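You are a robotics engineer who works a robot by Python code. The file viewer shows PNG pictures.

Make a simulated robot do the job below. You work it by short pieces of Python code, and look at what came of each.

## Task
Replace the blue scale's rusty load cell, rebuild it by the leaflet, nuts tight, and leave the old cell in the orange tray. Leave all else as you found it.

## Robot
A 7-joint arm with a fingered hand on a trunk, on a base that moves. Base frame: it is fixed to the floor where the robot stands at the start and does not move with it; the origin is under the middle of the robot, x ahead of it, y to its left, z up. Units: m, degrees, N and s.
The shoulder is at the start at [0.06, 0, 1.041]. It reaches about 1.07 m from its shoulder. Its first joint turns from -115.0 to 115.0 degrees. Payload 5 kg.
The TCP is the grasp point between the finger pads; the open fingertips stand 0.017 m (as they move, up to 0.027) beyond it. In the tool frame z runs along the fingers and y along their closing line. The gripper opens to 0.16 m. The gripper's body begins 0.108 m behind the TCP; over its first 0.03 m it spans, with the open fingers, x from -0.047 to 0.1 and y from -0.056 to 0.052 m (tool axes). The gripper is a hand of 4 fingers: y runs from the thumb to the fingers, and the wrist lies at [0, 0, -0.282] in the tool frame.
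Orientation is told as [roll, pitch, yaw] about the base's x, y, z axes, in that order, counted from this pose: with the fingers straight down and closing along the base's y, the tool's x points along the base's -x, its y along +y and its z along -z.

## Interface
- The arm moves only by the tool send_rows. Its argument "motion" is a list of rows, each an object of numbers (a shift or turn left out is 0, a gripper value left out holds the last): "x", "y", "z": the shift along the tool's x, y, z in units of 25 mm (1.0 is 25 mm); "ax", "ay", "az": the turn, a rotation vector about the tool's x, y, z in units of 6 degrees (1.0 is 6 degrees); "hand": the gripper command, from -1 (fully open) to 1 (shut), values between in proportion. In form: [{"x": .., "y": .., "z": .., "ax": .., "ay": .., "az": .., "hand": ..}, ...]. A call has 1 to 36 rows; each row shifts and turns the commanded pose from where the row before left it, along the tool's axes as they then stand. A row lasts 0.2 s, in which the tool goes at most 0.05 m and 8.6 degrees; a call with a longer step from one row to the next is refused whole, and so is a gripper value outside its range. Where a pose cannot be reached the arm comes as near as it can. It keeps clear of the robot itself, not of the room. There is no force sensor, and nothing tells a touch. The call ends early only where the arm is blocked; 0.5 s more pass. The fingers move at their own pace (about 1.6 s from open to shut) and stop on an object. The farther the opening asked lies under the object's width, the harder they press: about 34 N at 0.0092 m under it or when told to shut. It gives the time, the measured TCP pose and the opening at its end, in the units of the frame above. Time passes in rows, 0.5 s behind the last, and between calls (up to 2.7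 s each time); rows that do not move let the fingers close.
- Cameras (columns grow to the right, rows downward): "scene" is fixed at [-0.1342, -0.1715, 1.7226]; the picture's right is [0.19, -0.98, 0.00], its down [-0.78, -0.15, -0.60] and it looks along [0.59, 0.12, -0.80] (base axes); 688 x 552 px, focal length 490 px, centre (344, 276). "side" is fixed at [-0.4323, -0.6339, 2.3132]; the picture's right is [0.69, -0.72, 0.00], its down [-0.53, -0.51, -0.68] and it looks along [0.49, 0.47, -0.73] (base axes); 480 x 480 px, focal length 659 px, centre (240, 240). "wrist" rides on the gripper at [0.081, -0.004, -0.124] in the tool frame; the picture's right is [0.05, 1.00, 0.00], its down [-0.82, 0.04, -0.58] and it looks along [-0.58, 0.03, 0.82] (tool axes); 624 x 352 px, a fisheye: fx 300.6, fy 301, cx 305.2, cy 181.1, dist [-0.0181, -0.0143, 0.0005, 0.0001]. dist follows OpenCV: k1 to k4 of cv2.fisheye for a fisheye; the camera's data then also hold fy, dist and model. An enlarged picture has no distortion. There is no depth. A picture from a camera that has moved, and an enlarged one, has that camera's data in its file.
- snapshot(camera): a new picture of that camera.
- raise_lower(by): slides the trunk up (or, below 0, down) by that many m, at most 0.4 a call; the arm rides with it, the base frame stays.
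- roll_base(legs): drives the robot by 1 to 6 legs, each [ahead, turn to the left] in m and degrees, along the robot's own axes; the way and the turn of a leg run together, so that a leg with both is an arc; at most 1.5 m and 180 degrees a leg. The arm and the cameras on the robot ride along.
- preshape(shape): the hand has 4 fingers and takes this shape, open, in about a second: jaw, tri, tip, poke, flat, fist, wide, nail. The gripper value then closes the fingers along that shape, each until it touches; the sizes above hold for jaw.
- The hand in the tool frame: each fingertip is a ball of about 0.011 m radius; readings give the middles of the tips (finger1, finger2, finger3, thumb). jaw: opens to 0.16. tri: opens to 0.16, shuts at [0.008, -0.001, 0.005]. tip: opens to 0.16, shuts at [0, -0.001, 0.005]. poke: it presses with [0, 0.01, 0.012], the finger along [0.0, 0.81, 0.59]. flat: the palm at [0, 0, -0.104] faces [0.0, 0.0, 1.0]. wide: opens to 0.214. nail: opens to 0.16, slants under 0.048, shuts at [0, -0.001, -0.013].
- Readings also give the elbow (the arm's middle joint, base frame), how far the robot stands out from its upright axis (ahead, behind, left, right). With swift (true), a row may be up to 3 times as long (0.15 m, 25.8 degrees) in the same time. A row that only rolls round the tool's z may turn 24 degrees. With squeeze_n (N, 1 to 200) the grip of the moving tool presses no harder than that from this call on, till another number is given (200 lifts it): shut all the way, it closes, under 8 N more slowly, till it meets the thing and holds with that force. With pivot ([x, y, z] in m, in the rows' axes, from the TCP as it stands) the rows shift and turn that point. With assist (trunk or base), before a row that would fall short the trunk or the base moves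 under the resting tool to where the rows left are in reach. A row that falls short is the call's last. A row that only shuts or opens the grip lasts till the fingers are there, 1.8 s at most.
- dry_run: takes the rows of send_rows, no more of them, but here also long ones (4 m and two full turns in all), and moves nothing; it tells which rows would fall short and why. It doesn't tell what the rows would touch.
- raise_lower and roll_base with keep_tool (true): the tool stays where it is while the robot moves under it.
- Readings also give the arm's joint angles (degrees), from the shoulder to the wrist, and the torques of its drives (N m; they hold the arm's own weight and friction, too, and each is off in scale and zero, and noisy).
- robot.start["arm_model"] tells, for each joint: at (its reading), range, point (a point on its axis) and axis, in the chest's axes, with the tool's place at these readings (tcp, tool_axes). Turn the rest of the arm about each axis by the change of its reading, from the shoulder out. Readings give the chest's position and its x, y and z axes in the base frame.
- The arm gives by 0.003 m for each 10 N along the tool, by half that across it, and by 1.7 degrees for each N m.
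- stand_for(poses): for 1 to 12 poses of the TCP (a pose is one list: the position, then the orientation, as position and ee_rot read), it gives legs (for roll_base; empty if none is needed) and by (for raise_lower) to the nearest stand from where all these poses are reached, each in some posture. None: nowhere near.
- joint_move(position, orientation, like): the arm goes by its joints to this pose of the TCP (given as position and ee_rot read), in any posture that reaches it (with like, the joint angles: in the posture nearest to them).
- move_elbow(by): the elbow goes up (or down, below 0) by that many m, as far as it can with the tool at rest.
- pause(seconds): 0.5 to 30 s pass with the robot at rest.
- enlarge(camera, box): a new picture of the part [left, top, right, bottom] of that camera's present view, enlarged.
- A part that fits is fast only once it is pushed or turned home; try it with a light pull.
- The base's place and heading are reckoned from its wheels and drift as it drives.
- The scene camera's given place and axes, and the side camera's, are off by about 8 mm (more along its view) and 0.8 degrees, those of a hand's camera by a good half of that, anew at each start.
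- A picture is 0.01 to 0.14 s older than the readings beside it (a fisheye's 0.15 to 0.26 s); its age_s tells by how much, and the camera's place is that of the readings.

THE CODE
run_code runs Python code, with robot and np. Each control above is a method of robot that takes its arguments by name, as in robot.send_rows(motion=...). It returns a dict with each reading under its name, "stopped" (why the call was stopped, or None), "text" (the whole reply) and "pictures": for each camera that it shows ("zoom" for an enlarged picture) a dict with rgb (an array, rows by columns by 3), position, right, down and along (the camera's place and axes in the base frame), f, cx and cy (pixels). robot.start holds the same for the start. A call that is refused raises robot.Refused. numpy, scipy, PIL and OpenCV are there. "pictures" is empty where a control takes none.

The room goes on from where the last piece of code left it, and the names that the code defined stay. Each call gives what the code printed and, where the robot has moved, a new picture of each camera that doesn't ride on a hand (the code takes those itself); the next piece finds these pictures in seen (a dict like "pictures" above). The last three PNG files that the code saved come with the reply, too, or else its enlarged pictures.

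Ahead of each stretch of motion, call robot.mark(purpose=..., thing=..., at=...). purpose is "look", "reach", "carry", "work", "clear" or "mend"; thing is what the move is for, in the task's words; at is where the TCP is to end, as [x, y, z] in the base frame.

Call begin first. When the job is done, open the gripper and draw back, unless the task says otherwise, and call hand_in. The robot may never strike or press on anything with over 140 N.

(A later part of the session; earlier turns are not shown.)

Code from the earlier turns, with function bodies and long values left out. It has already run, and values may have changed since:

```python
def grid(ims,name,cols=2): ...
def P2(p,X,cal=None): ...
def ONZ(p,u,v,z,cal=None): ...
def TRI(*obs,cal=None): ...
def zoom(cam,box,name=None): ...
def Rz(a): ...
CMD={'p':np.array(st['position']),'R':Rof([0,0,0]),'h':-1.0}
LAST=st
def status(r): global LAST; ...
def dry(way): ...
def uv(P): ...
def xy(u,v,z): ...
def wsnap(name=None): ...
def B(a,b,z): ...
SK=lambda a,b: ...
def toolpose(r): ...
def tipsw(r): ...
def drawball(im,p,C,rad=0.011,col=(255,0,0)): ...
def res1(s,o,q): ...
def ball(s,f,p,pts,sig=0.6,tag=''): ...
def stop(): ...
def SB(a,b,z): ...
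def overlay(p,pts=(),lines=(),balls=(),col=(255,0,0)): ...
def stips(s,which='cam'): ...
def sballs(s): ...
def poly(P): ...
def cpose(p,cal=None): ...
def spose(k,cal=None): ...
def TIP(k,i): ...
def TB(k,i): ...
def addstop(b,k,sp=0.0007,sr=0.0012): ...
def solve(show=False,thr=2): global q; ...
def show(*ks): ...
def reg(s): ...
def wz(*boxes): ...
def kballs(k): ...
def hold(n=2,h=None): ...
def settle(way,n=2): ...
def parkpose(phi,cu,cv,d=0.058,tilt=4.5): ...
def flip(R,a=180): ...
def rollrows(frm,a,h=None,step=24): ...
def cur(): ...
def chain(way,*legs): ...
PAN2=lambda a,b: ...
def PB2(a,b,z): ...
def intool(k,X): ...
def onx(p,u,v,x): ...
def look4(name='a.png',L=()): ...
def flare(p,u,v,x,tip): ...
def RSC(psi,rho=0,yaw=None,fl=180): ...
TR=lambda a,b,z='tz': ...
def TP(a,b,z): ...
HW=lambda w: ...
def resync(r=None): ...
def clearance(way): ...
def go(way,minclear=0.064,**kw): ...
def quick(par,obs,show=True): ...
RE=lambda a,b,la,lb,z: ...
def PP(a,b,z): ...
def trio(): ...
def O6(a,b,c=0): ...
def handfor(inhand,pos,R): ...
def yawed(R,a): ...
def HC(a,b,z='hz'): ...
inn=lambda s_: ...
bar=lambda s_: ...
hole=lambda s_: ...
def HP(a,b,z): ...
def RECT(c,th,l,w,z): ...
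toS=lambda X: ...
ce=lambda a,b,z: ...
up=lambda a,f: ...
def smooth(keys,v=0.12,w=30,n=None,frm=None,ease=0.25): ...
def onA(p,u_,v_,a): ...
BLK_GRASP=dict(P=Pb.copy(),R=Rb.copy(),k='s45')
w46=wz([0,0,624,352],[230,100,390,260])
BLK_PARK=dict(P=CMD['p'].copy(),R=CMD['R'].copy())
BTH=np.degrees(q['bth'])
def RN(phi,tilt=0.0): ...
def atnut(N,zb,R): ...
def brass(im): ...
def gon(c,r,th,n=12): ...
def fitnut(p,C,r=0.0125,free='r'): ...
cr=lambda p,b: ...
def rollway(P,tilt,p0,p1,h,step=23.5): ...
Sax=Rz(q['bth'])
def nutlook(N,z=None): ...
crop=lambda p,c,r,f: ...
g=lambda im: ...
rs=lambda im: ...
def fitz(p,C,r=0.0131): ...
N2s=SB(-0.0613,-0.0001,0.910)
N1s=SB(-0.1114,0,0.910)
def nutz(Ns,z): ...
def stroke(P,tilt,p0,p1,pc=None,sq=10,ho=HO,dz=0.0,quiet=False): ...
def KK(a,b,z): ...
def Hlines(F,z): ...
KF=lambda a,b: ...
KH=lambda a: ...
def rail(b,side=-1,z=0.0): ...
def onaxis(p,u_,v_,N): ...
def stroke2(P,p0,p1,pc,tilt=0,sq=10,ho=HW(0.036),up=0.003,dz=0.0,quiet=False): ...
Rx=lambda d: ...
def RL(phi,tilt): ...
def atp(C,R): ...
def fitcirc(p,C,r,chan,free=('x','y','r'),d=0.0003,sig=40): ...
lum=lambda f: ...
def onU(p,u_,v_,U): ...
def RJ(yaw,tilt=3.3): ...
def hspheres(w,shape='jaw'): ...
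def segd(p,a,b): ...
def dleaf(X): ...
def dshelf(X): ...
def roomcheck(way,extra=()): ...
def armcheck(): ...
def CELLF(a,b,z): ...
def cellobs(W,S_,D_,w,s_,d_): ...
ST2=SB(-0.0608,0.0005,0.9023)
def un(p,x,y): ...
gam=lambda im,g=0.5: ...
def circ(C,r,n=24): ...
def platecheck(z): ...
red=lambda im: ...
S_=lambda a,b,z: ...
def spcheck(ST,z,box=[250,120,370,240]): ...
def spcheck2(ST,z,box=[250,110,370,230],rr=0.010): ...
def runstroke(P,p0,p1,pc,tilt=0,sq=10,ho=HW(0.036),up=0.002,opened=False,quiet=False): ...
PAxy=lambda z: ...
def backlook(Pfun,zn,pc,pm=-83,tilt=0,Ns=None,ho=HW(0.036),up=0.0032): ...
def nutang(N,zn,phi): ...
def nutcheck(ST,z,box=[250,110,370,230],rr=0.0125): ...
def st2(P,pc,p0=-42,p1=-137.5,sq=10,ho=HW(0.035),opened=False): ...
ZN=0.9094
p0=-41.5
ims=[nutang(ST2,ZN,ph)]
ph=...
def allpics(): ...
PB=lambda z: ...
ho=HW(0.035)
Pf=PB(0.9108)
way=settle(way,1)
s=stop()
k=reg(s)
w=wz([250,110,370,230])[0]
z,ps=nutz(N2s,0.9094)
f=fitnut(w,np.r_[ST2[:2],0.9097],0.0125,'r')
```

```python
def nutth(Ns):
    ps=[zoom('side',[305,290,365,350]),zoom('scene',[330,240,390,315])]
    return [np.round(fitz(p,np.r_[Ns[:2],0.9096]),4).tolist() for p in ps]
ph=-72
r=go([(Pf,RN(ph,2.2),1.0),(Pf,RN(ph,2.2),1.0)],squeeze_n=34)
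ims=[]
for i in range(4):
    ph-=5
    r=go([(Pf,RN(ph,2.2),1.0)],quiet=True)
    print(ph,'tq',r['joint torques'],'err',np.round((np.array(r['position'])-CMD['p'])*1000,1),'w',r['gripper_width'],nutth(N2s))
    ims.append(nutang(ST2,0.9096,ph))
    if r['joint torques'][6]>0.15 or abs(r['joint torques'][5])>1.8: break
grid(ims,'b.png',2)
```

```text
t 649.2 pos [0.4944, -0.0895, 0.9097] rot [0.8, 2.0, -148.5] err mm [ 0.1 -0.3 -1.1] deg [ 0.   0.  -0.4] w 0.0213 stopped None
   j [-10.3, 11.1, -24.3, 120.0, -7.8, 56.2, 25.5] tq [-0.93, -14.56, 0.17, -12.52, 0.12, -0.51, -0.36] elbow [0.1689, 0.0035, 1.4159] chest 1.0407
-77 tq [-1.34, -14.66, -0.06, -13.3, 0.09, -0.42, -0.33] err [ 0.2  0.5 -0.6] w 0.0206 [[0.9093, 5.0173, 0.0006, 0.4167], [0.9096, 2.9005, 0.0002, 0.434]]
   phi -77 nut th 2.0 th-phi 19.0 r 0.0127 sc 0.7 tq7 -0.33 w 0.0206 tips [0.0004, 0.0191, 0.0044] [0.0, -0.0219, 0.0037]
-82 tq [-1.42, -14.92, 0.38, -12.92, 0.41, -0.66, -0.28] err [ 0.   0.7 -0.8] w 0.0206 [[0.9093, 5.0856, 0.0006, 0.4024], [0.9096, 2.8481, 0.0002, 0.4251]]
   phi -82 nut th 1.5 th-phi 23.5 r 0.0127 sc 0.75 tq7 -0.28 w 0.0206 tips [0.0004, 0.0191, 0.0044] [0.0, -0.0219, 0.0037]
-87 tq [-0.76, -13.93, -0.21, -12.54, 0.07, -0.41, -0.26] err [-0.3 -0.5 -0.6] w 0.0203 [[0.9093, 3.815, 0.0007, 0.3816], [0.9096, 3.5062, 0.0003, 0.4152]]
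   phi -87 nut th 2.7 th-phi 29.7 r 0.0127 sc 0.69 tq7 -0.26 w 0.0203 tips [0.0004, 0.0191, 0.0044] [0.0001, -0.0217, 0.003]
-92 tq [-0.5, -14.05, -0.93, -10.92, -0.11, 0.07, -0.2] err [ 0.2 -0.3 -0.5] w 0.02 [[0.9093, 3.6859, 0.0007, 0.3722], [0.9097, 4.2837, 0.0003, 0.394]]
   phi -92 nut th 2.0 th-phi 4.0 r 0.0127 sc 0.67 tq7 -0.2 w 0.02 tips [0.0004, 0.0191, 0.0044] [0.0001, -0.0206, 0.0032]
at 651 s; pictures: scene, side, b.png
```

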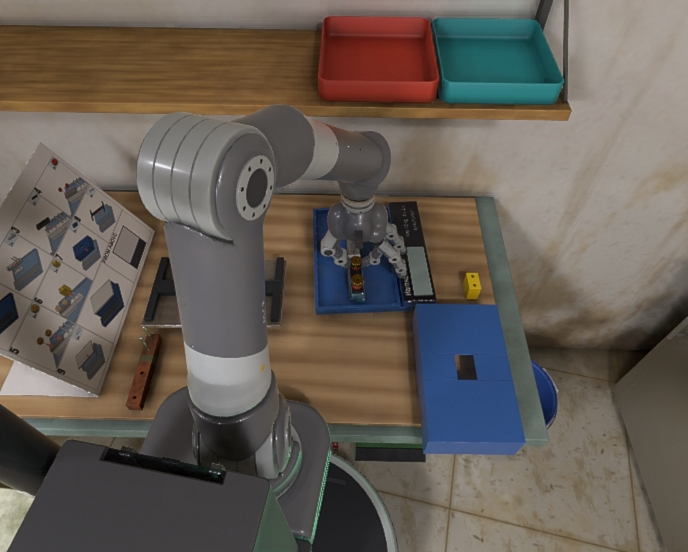

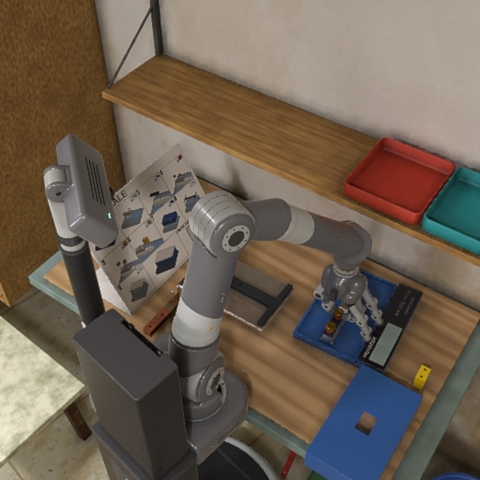

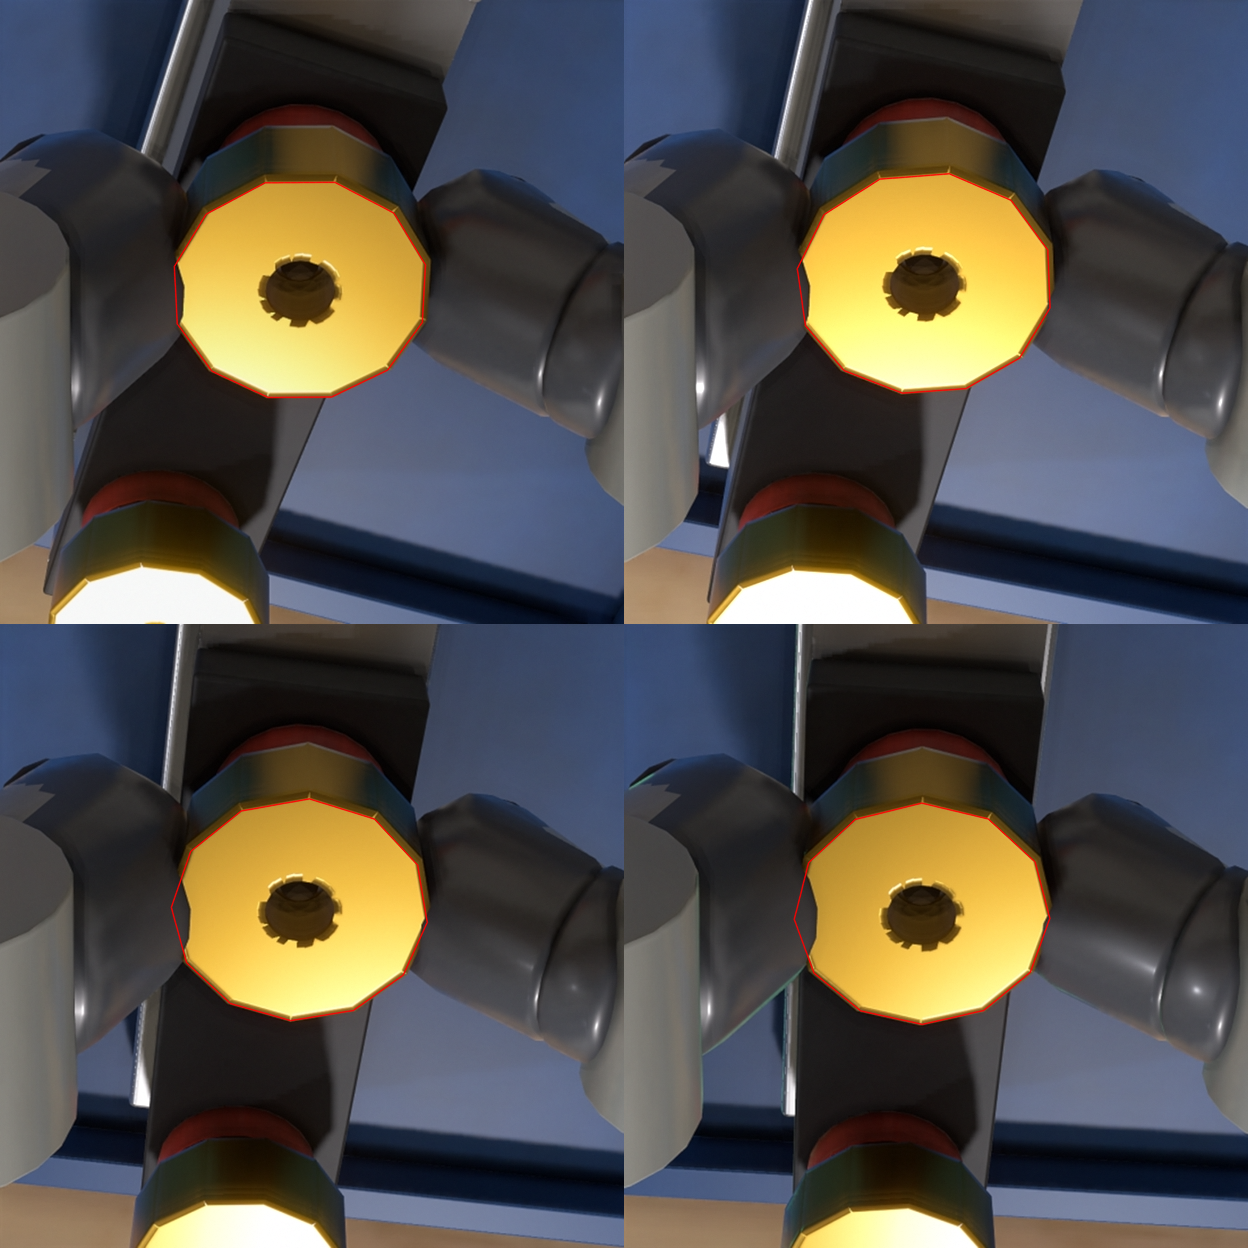

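```python
P0=CMD['p'].copy(); hb=HW(0.045)
robot.mark(purpose='clear',thing='brass thumb nut',at=[float(x) for x in P0+[0,0,0.01]])
r=go([(P0,CMD['R'].copy(),hb),(P0+[0,0,0.003],CMD['R'].copy(),hb)],squeeze_n=12)
print(nutth(N1s),nutth(N2s))
print(BLK_PARK,BLK_GRASP)
zb=[zoom('scene',[450,260,500,310]),zoom('side',[400,355,445,400]),zoom('scene',[330,215,380,265]),zoom('side',[325,275,370,320])]
grid([overlay(p) for p in zb],'b.png',2)
grid([overlay(p) for p in w46],'a.png',2)
```

```text
t 653.2 pos [0.4944, -0.0882, 0.9139] rot [0.2, 1.9, -168.4] err mm [0.1 1.  0.1] deg [-0.2  0.3 -0.3] w 0.0455 stopped None
   j [-12.8, 11.0, -26.8, 119.5, -8.0, 57.2, 44.9] tq [-0.19, -12.15, -0.44, -10.25, -0.24, 0.06, -0.37] elbow [0.17, 0.0049, 1.4117] chest 1.0407
[[0.9094, 23.475, 0.0006, 0.465], [0.9099, 23.9548, 0.0004, 0.4909]] [[0.9095, 3.4364, 0.0006, 0.5244], [0.9098, 3.7124, 0.0002, 0.535]]
{'P': array([ 0.51998198, -0.34263208,  0.868     ]), 'R': array([[ 9.38734744e-01,  1.90808995e-01,  2.87000013e-01],
       [ 1.82471550e-01, -9.81627183e-01,  5.57871513e-02],
       [ 2.92371705e-01,  3.58052072e-17, -9.56304756e-01]])} {'P': array([ 0.55679617, -0.07286389,  0.9165    ]), 'R': array([[ 9.28700331e-01,  2.38533458e-01,  2.83932185e-01],
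       [ 2.28110680e-01, -9.71134280e-01,  6.97404336e-02],
       [ 2.92371705e-01,  3.58052072e-17, -9.56304756e-01]]), 'k': 's45'}
at 653 s; pictures: scene, side, b.png, a.png
```

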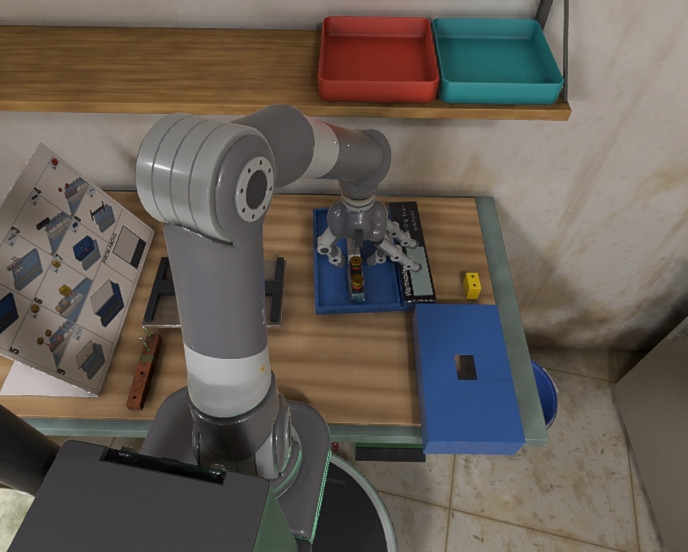

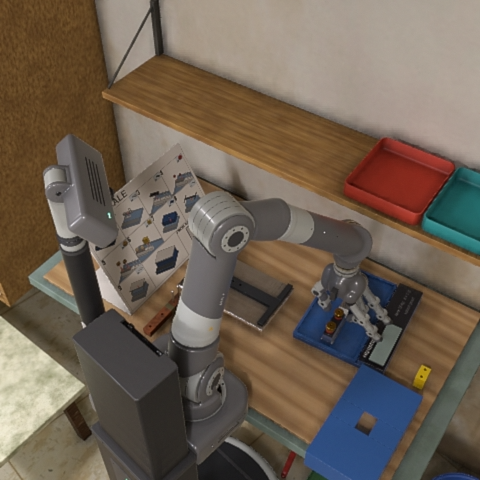

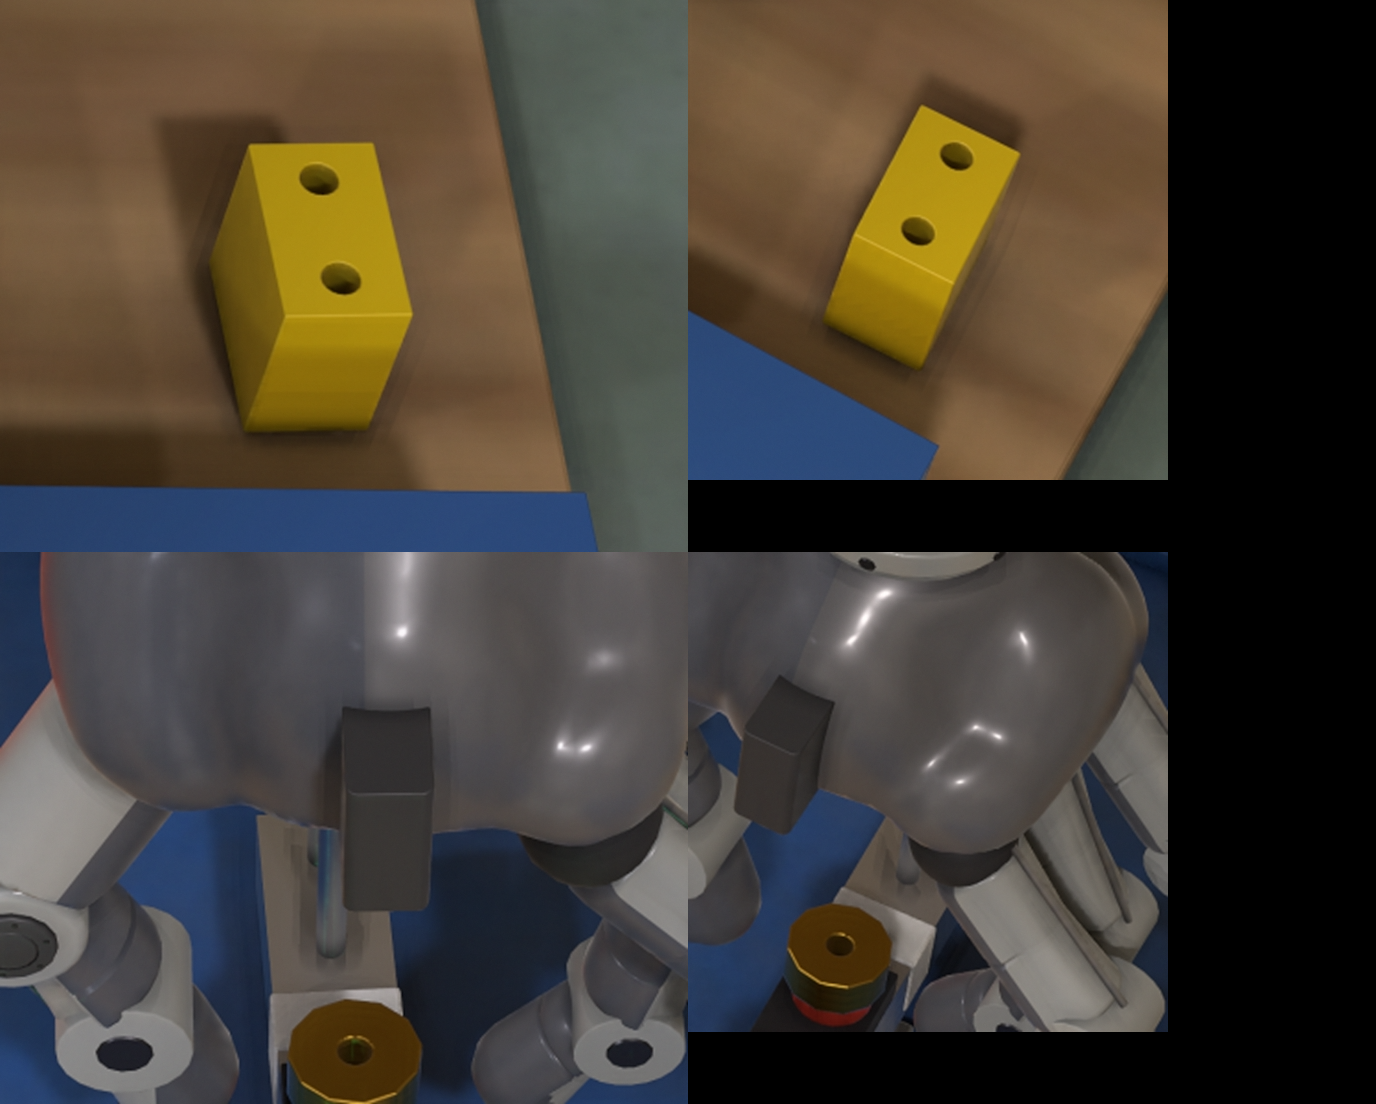

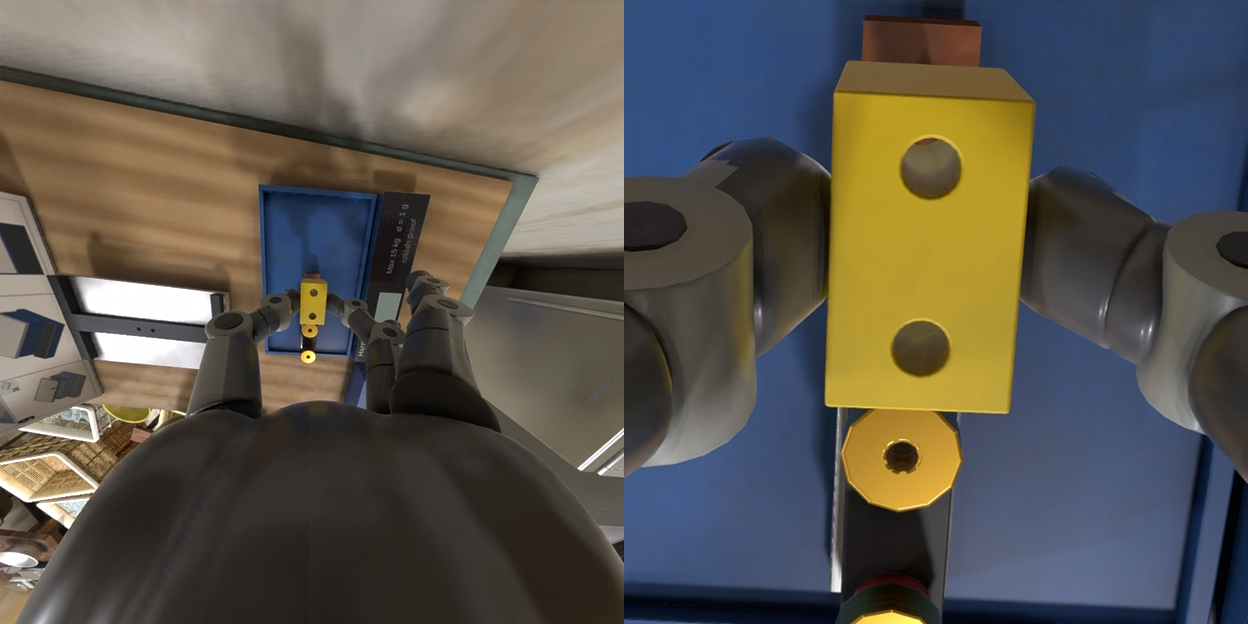

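```python
b1=TRI((zb[0],341,278),(zb[1],230,231)); b2=TRI((zb[0],319,179),(zb[1],268,155)); print(b1,b2)
B1=(ONZ(zb[0],341,278,0.873)+ONZ(zb[1],230,231,0.873))/2; B2=(ONZ(zb[0],319,179,0.873)+ONZ(zb[1],268,155,0.873))/2
d=B2-B1; byaw=np.degrees(np.arctan2(d[1],d[0])); Bc=(B1+B2)/2; print(Bc,byaw,np.linalg.norm(d),toS(BLK_GRASP['P']),Bc-BLK_PARK['P'])
Rb=RSC(17,0,byaw)
Pb=Bc-Rb@np.array([0,-0.001,0])+[0,0,-0.0045]
robot.mark(purpose='reach',thing='yellow block',at=[float(x) for x in Pb])
P0=CMD['p'].copy()
keys=[(P0+[-0.002,0,0.020],RN(-92,5),hb),(P0+[0.003,-0.03,0.027],RSC(9,0,12),hb),(xy(0.462,-0.32,0.932),RSC(15,0,11),hb),(Pb+[0,0.012,0.036],Rb,hb),(Pb+[0,-0.001,0.008],Rb,hb)]
way=settle(smooth(keys,v=0.13,w=28),1)
print(len(way),clearance(way))
for P_,R_,h_ in way: print(np.round(uv(P_),3),toS(P_+R_@np.array([0,-0.035,0.004])))
```

```text
(array([ 0.50759281, -0.34561703,  0.87004741]), [array([0. , 0.5]), array([ 0.1, -0.4])]) (array([ 0.53074416, -0.34063209,  0.8706472 ]), [array([-0. , -0.1]), array([-0. ,  0.1])])
[ 0.51726193 -0.34313273  0.873     ] 11.970255681356027 0.024044105609169118 [1.400e-03 4.000e-04 9.165e-01] [-0.00272005 -0.00050065  0.005     ]
17 0.07196614460359162
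[ 0.472 -0.169  0.918] [-0.0624  0.0347  0.9138]
[ 0.471 -0.168  0.929] [-0.0634  0.035   0.9245]
[ 0.471 -0.172  0.937] [-0.0637  0.0315  0.9326]
[ 0.471 -0.198  0.941] [-0.0656  0.0059  0.9368]
[ 0.47  -0.222  0.94 ] [-0.0686 -0.0187  0.9364]
[ 0.468 -0.248  0.939] [-0.0722 -0.0435  0.9351]
[ 0.466 -0.273  0.937] [-0.0761 -0.0684  0.9332]
[ 0.464 -0.298  0.935] [-0.08   -0.0931  0.9307]
[ 0.462 -0.322  0.932] [-0.0836 -0.1175  0.9279]
[ 0.46  -0.349  0.928] [-0.0872 -0.1438  0.9238]
[ 0.459 -0.376  0.921] [-0.0907 -0.1706  0.9176]
[ 0.458 -0.399  0.913] [-0.0941 -0.1939  0.909 ]
[ 0.456 -0.414  0.903] [-0.0971 -0.2083  0.8992]
[ 0.455 -0.421  0.89 ] [-0.0988 -0.2153  0.8859]
[ 0.454 -0.424  0.88 ] [-0.0996 -0.2185  0.876 ]
[ 0.454 -0.425  0.876] [-0.0999 -0.2194  0.8727]
[ 0.454 -0.425  0.876] [-0.0999 -0.2194  0.8727]
at 653 s; pictures: none, as the robot has not moved
```

```python
Bc=np.array([0.5188,-0.3430,0.8722]); Rb=RSC(17,0,11.8)
Pb=Bc-Rb@np.array([0,-0.001,0])+[0,0,-0.0045]
keys=[(P0+[-0.002,0,0.020],RN(-92,5),hb),(P0+[0.003,-0.03,0.027],RSC(9,0,12),hb),(xy(0.462,-0.32,0.932),RSC(15,0,11),hb),(Pb+[0,0.012,0.036],Rb,hb),(Pb+[0,-0.001,0.008],Rb,hb)]
way=settle(smooth(keys,v=0.13,w=28),1)
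r=go(way)
s=stop();k=reg(s)
w205=wz([0,0,624,352],[230,100,390,260])
zp=[zoom('scene',[330,215,380,265]),zoom('side',[325,275,370,320]),zoom('scene',[330,240,390,315]),zoom('side',[305,290,365,350])]
PIN1=SB(-0.010,0.0005,0.931);PIN2=SB(0.014,0.0005,0.931)
grid([overlay(p,pts=[PIN1,PIN2]) for p in zp],'b.png',2)
grid([overlay(p) for p in w205],'a.png',2)
```

```text
t 656.7 pos [0.5193, -0.3443, 0.8759] rot [0.1, 17.0, -168.4] err mm [0.3 0.7 0.2] deg [-0.1 -0.  -0.2] w 0.0456 stopped None
   j [19.5, 27.9, -29.8, 106.2, 25.2, 54.1, -8.3] tq [-0.29, -19.45, -2.1, -9.67, 0.33, 0.01, -0.35] elbow [0.2539, -0.0874, 1.3661] chest 1.0407
stop 205 read-cmd [0.3 0.7 0.2] [-0.09 -0.02 -0.23] cam-cmd [-2.   1.4  0.4] [-0.19  0.26 -0.19] tips [[0.0297, 0.125, -0.0143], [0.0002, 0.0333, 0.0056], [-0.03, 0.1212, -0.012], [0.0002, -0.0346, 0.0043]]
at 657 s; pictures: scene, side, b.png, a.png
```

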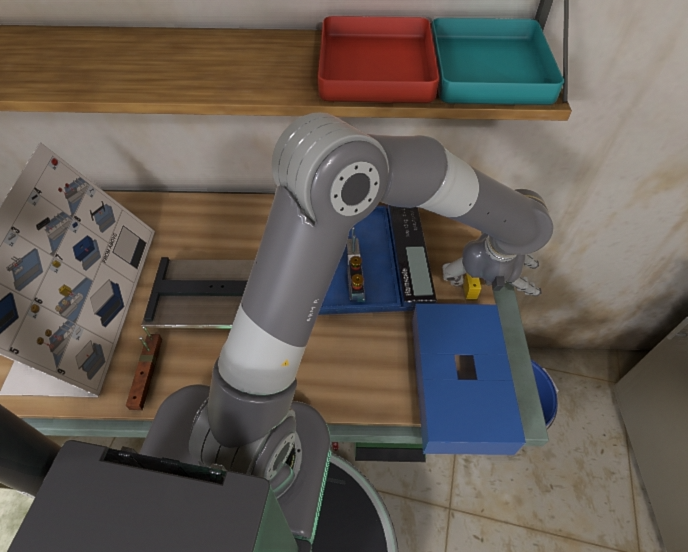

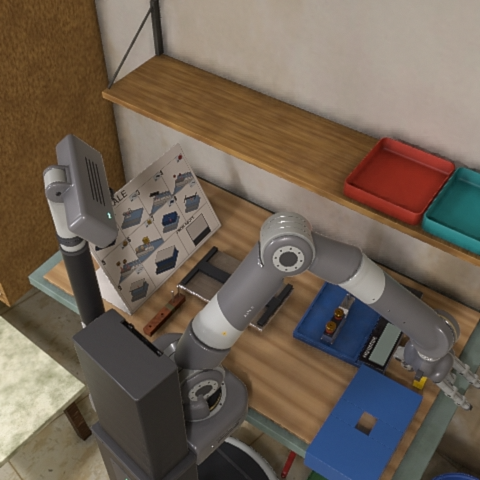

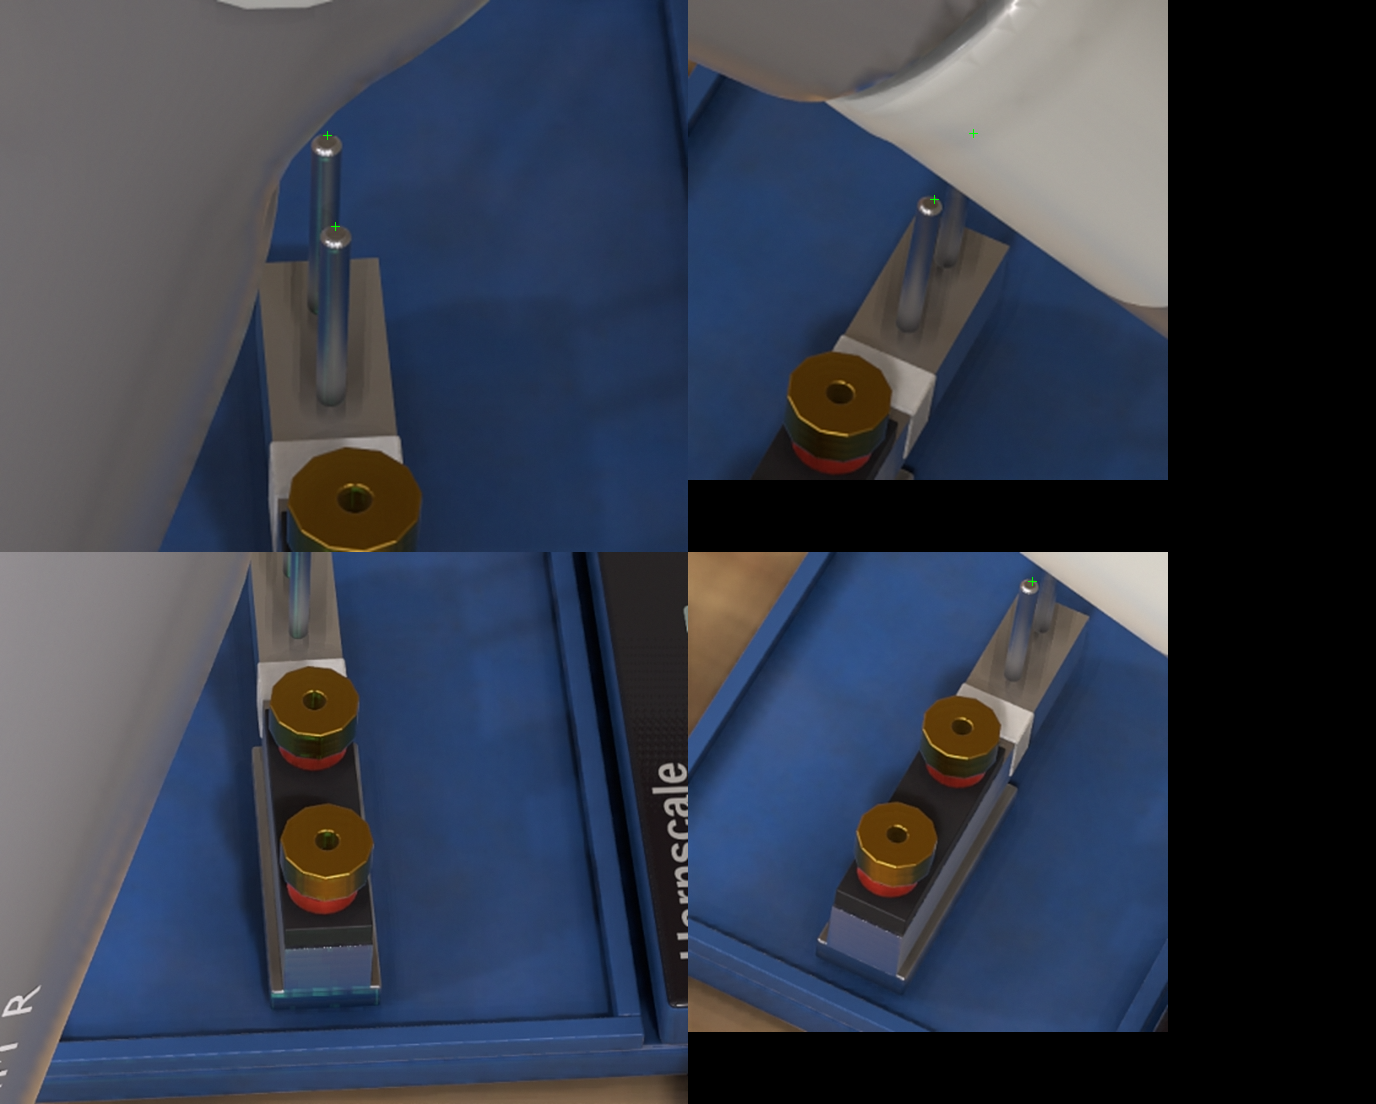

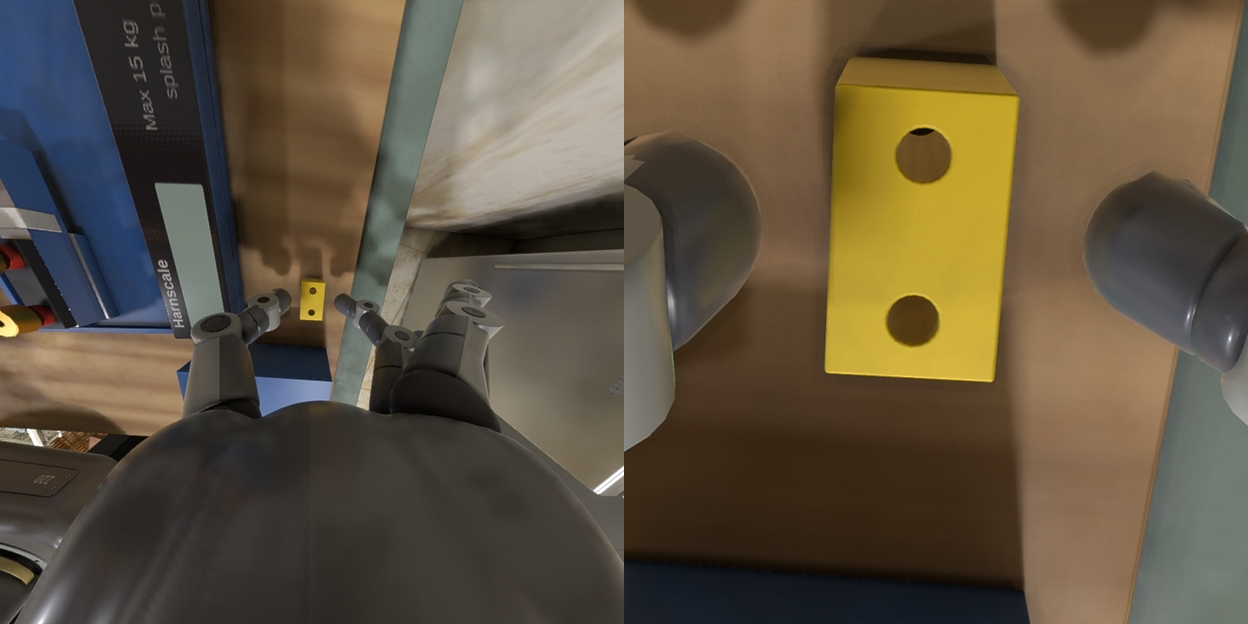

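```python
print(TRI((zp[0],336,234.5),(zp[1],242,204.5)), toS(TRI((zp[0],336,234.5),(zp[1],242,204.5))[0]))
PIN1=(ONZ(zp[0],336,234.5,0.931)+ONZ(zp[1],242,204.5,0.931))/2; PIN2=ONZ(zp[0],326,142.5,0.931)+PIN1-ONZ(zp[0],336,234.5,0.931)
print(toS(PIN1),toS(PIN2),toS(ONZ(zp[0],331,397,0.881)),toS(ONZ(zp[1],221,324,0.881)),toS(ONZ(zp[1],262,259,0.881)))
H1=ONZ(w205[1],289,320,0.8725);H2=ONZ(w205[1],299,155,0.8725); d=H2-H1
print((H1+H2)/2,np.degrees(np.arctan2(d[1],d[0])),np.linalg.norm(d))
pa,Ra=spose(k)
want=(H1+H2)/2-Rb@np.array([0,-0.001,0])+[0,0,-0.0045]
Pb2=want-np.r_[(pa-CMD['p'])[:2],0]; print(Pb2-Pb)
r=go([(Pb2+[0,0,0.003],Rb,hb),(Pb2,Rb,hb),(Pb2,Rb,1.0),(Pb2,Rb,1.0),(Pb2,Rb,1.0)],squeeze_n=12)
s=stop();k=reg(s)
w206=wz([230,100,390,260])
grid([overlay(w206[0]),overlay(w46[1])],'a.png',2)
```

```text
(array([ 0.54345399, -0.07593009,  0.93122789]), [array([0. , 0.1]), array([ 0. , -0.1])]) [-1.230e-02  7.000e-04  9.312e-01]
[-1.21e-02  7.00e-04  9.31e-01] [1.20e-02 9.00e-04 9.31e-01] [-1.16e-02  5.00e-04  8.81e-01] [-1.11e-02  6.00e-04  8.81e-01] [1.33e-02 1.00e-04 8.81e-01]
[ 0.52002543 -0.34197451  0.8725    ] 11.911277305686383 0.023239717347671073
[ 2.08191228e-03 -1.06382237e-05  3.00000000e-04]
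t 659.7 pos [0.5197, -0.342, 0.8694] rot [0.2, 17.0, -168.5] err mm [-1.4  2.   1.4] deg [-0.2 -0.  -0.4] w 0.0216 stopped None
   j [19.7, 28.6, -29.4, 106.3, 26.2, 53.2, -8.5] tq [-0.45, -19.65, -2.42, -10.14, 0.27, 0.06, -0.34] elbow [0.2581, -0.0915, 1.3611] chest 1.0407
stop 206 read-cmd [-1.4  2.   1.4] [-0.19 -0.04 -0.36] cam-cmd [-1.8  1.5 -0.1] [-0.17  0.08 -0.17] tips [[0.0305, 0.1046, -0.0007], [-0.0002, 0.0207, 0.0057], [-0.0305, 0.1041, 0.0005], [-0.0001, -0.0212, 0.0031]]
at 660 s; pictures: scene, side, a.png
```

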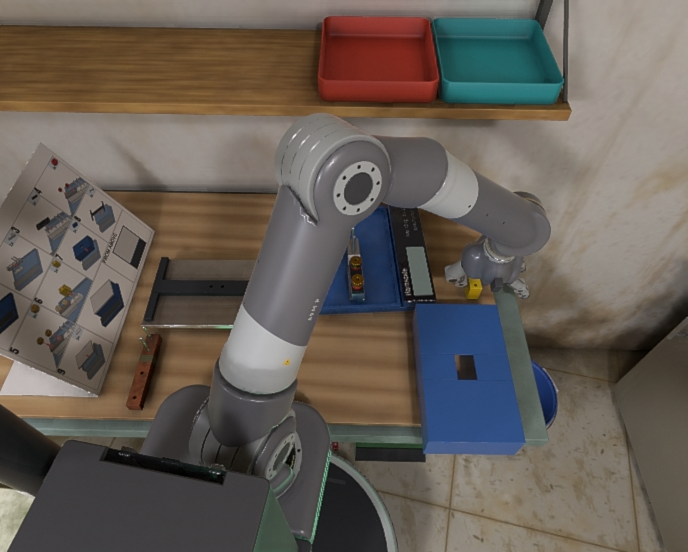

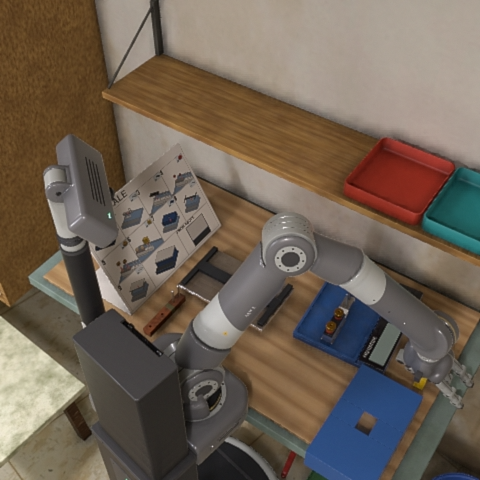

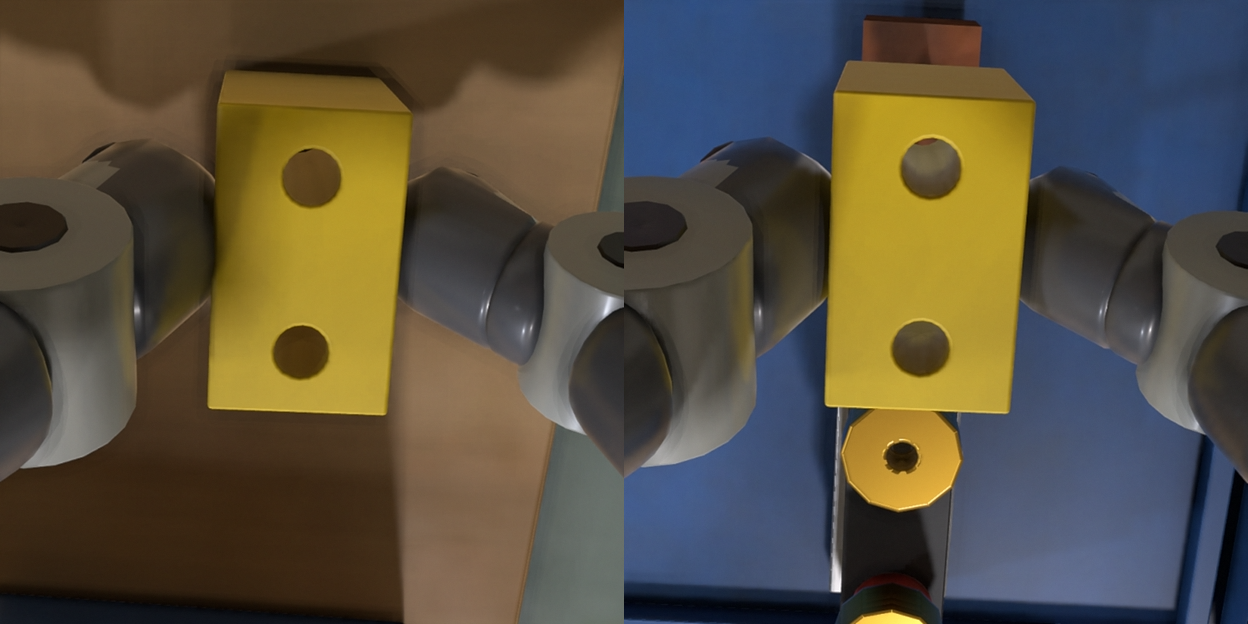

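```python
from scipy.optimize import brentq
def holesz(p,h1,h2,sp=0.024,lo=0.8,hi=1.05,z0=None):
    o,_=cpose(p)
    z=brentq(lambda z:np.linalg.norm(ONZ(p,*h1,z)-ONZ(p,*h2,z))-sp,o[2]-0.3,o[2]-0.03)
    return ONZ(p,*h1,z),ONZ(p,*h2,z)
H1,H2=holesz(w206[0],(301,352),(311.5,177)); print(H1,H2)
r1,r2=holesz(w46[1],(297,347),(307,167)); print('ref in tool',intool('s46',(r1+r2)/2),'now',intool(k,(H1+H2)/2))
BH=intool(k,(H1+H2)/2); d=H2-H1; dy=np.degrees(np.arctan2(d[1],d[0]))-11.8; print(dy)
PINC=SB(0.0004,0.0006,0.931)
Rb2=RSC(17,0,BTH-0.1)
Ph=PINC+[0,0,0.005+0.0397]-Rb2@BH-[-0.0005,0.001,0]
robot.mark(purpose='carry',thing='yellow block',at=[float(x) for x in Ph-[0,0,0.055]])
P0=CMD['p'].copy()
lift=[(P0+[0,0,z],Rb,1.0) for z in (0.004,0.012,0.026)]
keys=[(P0+[0.001,0.012,0.06],Rb,1.0),((P0+Ph)/2+[-0.004,0,0.052],RSC(17,0,12.8),1.0),(Ph+[0.001,-0.02,0.005],Rb2,1.0),(Ph,Rb2,1.0)]
way=lift+settle(smooth(keys,v=0.11,frm=lift[-1]),1)
print(len(way),clearance(way))
for P_,R_,h_ in way: print(toS(P_+R_@BH-[0,0,0.0397]))
```

```text
[ 0.50793245 -0.34484232  0.87123478] [ 0.53139796 -0.33980548  0.87123478]
ref in tool [ 0.00365489 -0.00059017 -0.00501085] now [ 0.00091228  0.00014598 -0.00240791]
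0.31463603689485353
23 0.07128282050706441
[-0.0983 -0.2543  0.8349]
[-0.0983 -0.2543  0.8429]
[-0.0983 -0.2543  0.8569]
[-0.0981 -0.2538  0.8593]
[-0.0976 -0.2522  0.8668]
[-0.0965 -0.2489  0.8786]
[-0.0944 -0.2428  0.8909]
[-0.0906 -0.2316  0.9015]
[-0.0848 -0.2149  0.9114]
[-0.0779 -0.1949  0.9199]
[-0.0701 -0.1731  0.9268]
[-0.062  -0.151   0.9319]
[-0.0541 -0.13    0.9351]
[-0.0458 -0.1108  0.9368]
[-0.0358 -0.0916  0.9383]
[-0.0254 -0.0724  0.9395]
[-0.0154 -0.0531  0.9404]
[-0.0076 -0.0345  0.9409]
[-0.0031 -0.0198  0.941 ]
[-8.000e-04 -9.100e-03  9.388e-01]
[ 3.000e-04 -2.600e-03  9.367e-01]
[ 6.00e-04 -5.00e-04  9.36e-01]
[ 6.00e-04 -5.00e-04  9.36e-01]
at 660 s; pictures: none, as the robot has not moved
```

```python
r=go(way)
def boxlines(c,yaw,hx,hy,z0,z1):
    Rm=Rz(np.radians(yaw)); V=lambda z:[np.r_[c[:2],z]+Rm@np.array([a*hx,b*hy,0]) for a,b in((1,1),(1,-1),(-1,-1),(-1,1))]
    return poly(V(z0))+poly(V(z1))+list(zip(V(z0),V(z1)))
def blkcheck(ztop):
    s=stop();k=reg(s); w=wz([230,100,390,260])[0]
    zs=[zoom('scene',[325,200,385,262]),zoom('side',[322,262,378,318])]
    L=boxlines(PINC,BTH,0.0208,0.0125,ztop-0.0397,ztop)
    L+=circ(np.r_[SB(-0.0116,0.0006,0)[:2],ztop],0.0038)+circ(np.r_[SB(0.0124,0.0006,0)[:2],ztop],0.0038)
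    grid([overlay(p,lines=L) for p in zs+[w]],'a.png'); return zs+[w]
p207=blkcheck(0.9757)
```

```text
t 664.8 pos [0.5572, -0.0733, 0.9733] rot [0.0, 16.9, -166.4] err mm [1.1 0.5 0.2] deg [-0.   0.1 -0.2] w 0.0216 stopped None
   j [-11.9, 5.8, -25.6, 117.5, 1.5, 50.0, 40.4] tq [-0.09, -11.79, 0.2, -11.89, 0.1, -0.3, -0.4] elbow [0.1381, 0.0002, 1.4215] chest 1.0407
stop 207 read-cmd [1.1 0.5 0.2] [-0.02  0.1  -0.22] cam-cmd [ 0.1  2.1 -0. ] [-0.28  0.03 -0.06] tips [[0.0304, 0.1001, 0.0037], [-0.0002, 0.0207, 0.0057], [-0.0297, 0.0985, 0.0025], [-0.0001, -0.0212, 0.0031]]
at 665 s; pictures: scene, side, a.png
```

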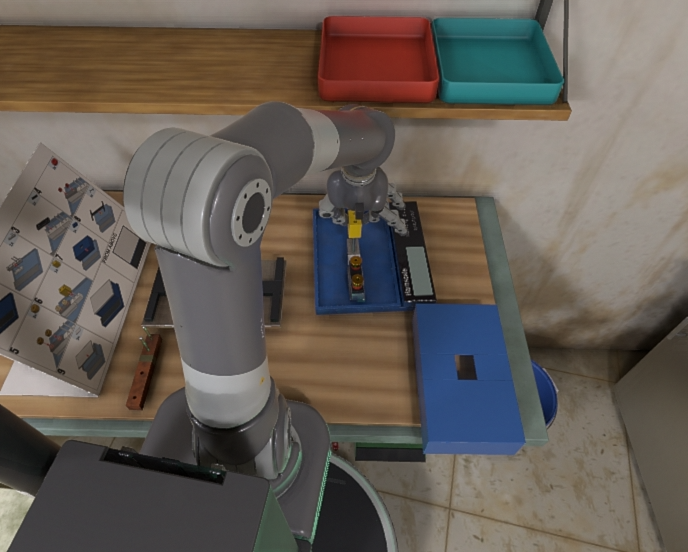

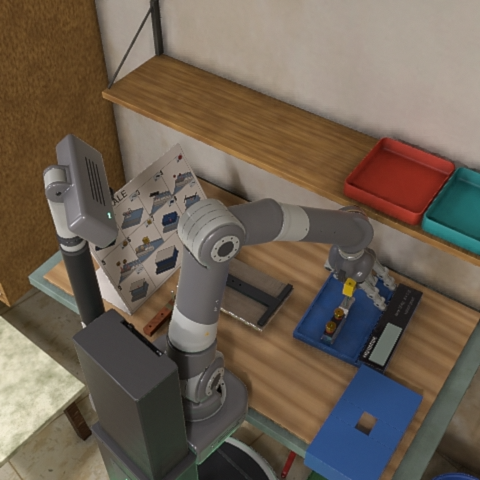

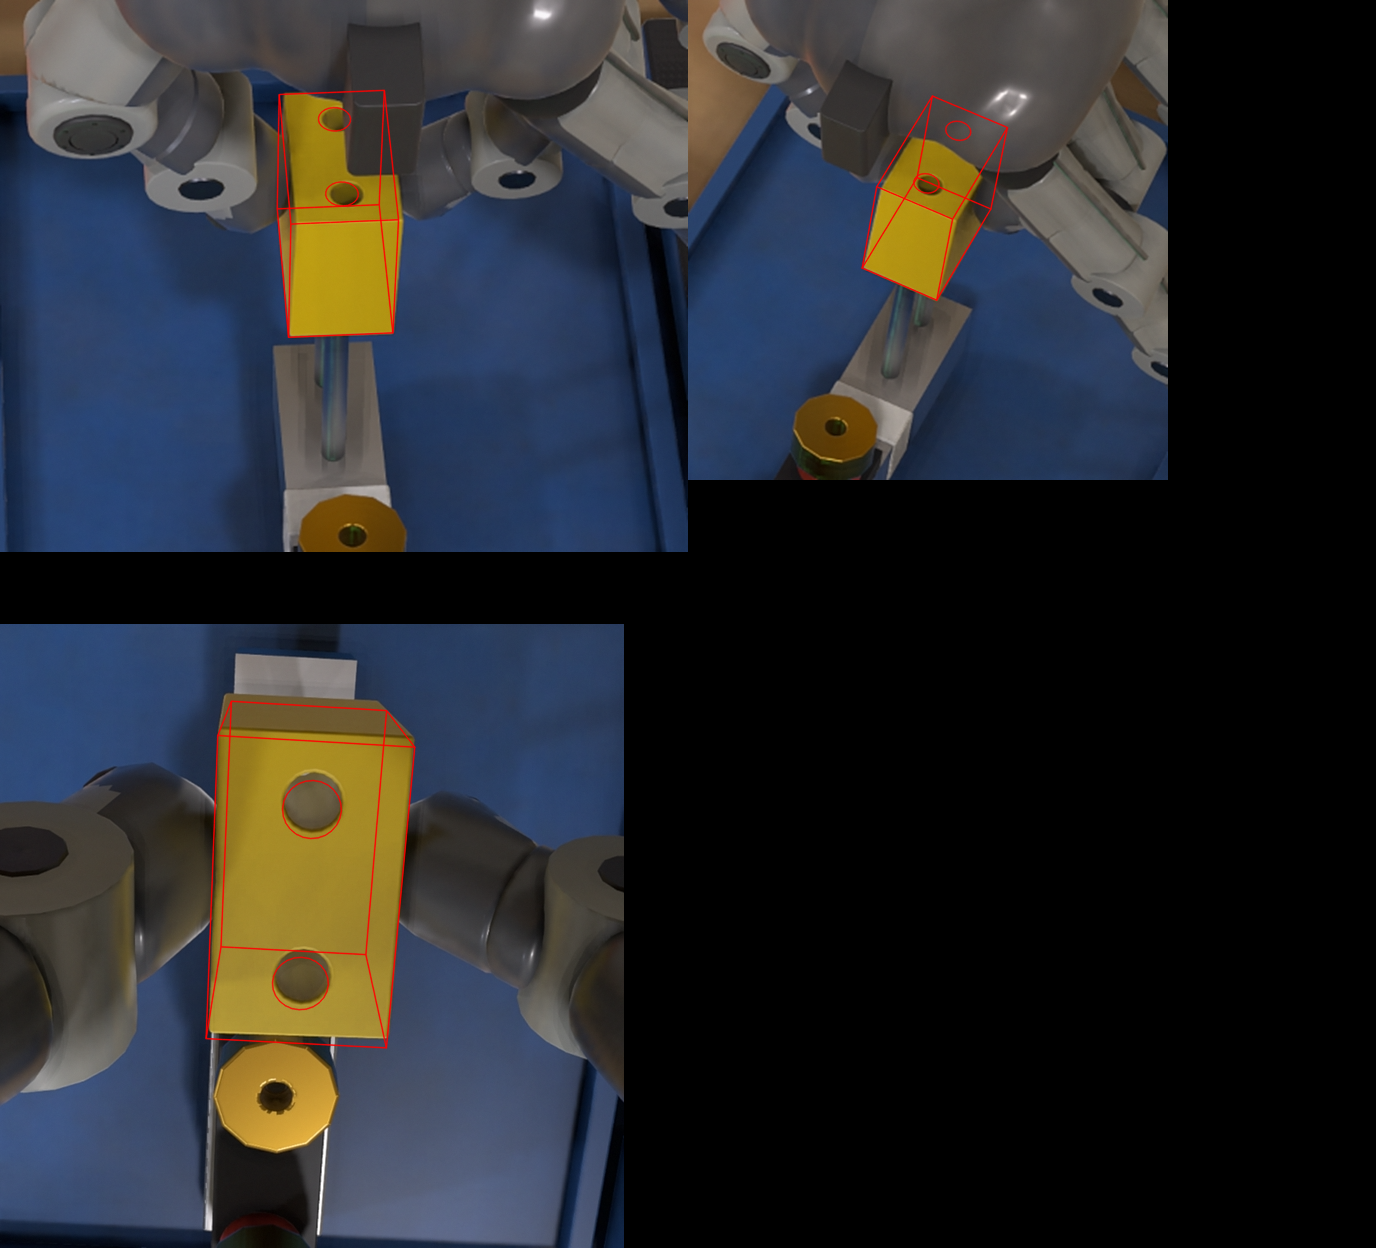

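```python
Ph2=Ph+Sax@np.array([-0.0005,0,0])
r=go(settle([(Ph2-[0,0,z],Rb2,1.0) for z in (0.002,0.004,0.006,0.009,0.014)],1))
p208=blkcheck(0.9617)
```

```text
t 666.0 pos [0.5567, -0.0721, 0.9591] rot [0.2, 16.8, -166.2] err mm [ 1.1  1.9 -0. ] deg [-0.2  0.1 -0.1] w 0.0215 stopped None
   j [-11.5, 6.8, -25.4, 118.7, 3.4, 47.8, 39.6] tq [-0.08, -13.13, 0.39, -11.37, 0.06, -0.37, -0.32] elbow [0.1442, -0.0002, 1.4188] chest 1.0407
stop 208 read-cmd [ 1.1  1.9 -0. ] [-0.23  0.15 -0.07] cam-cmd [ 0.9 -0.3 -0.2] [-0.26  0.02  0.07] tips [[0.0304, 0.1001, 0.0037], [-0.0002, 0.0207, 0.0057], [-0.0297, 0.0985, 0.0025], [0.0, -0.0227, 0.004]]
at 666 s; pictures: scene, side, a.png
```

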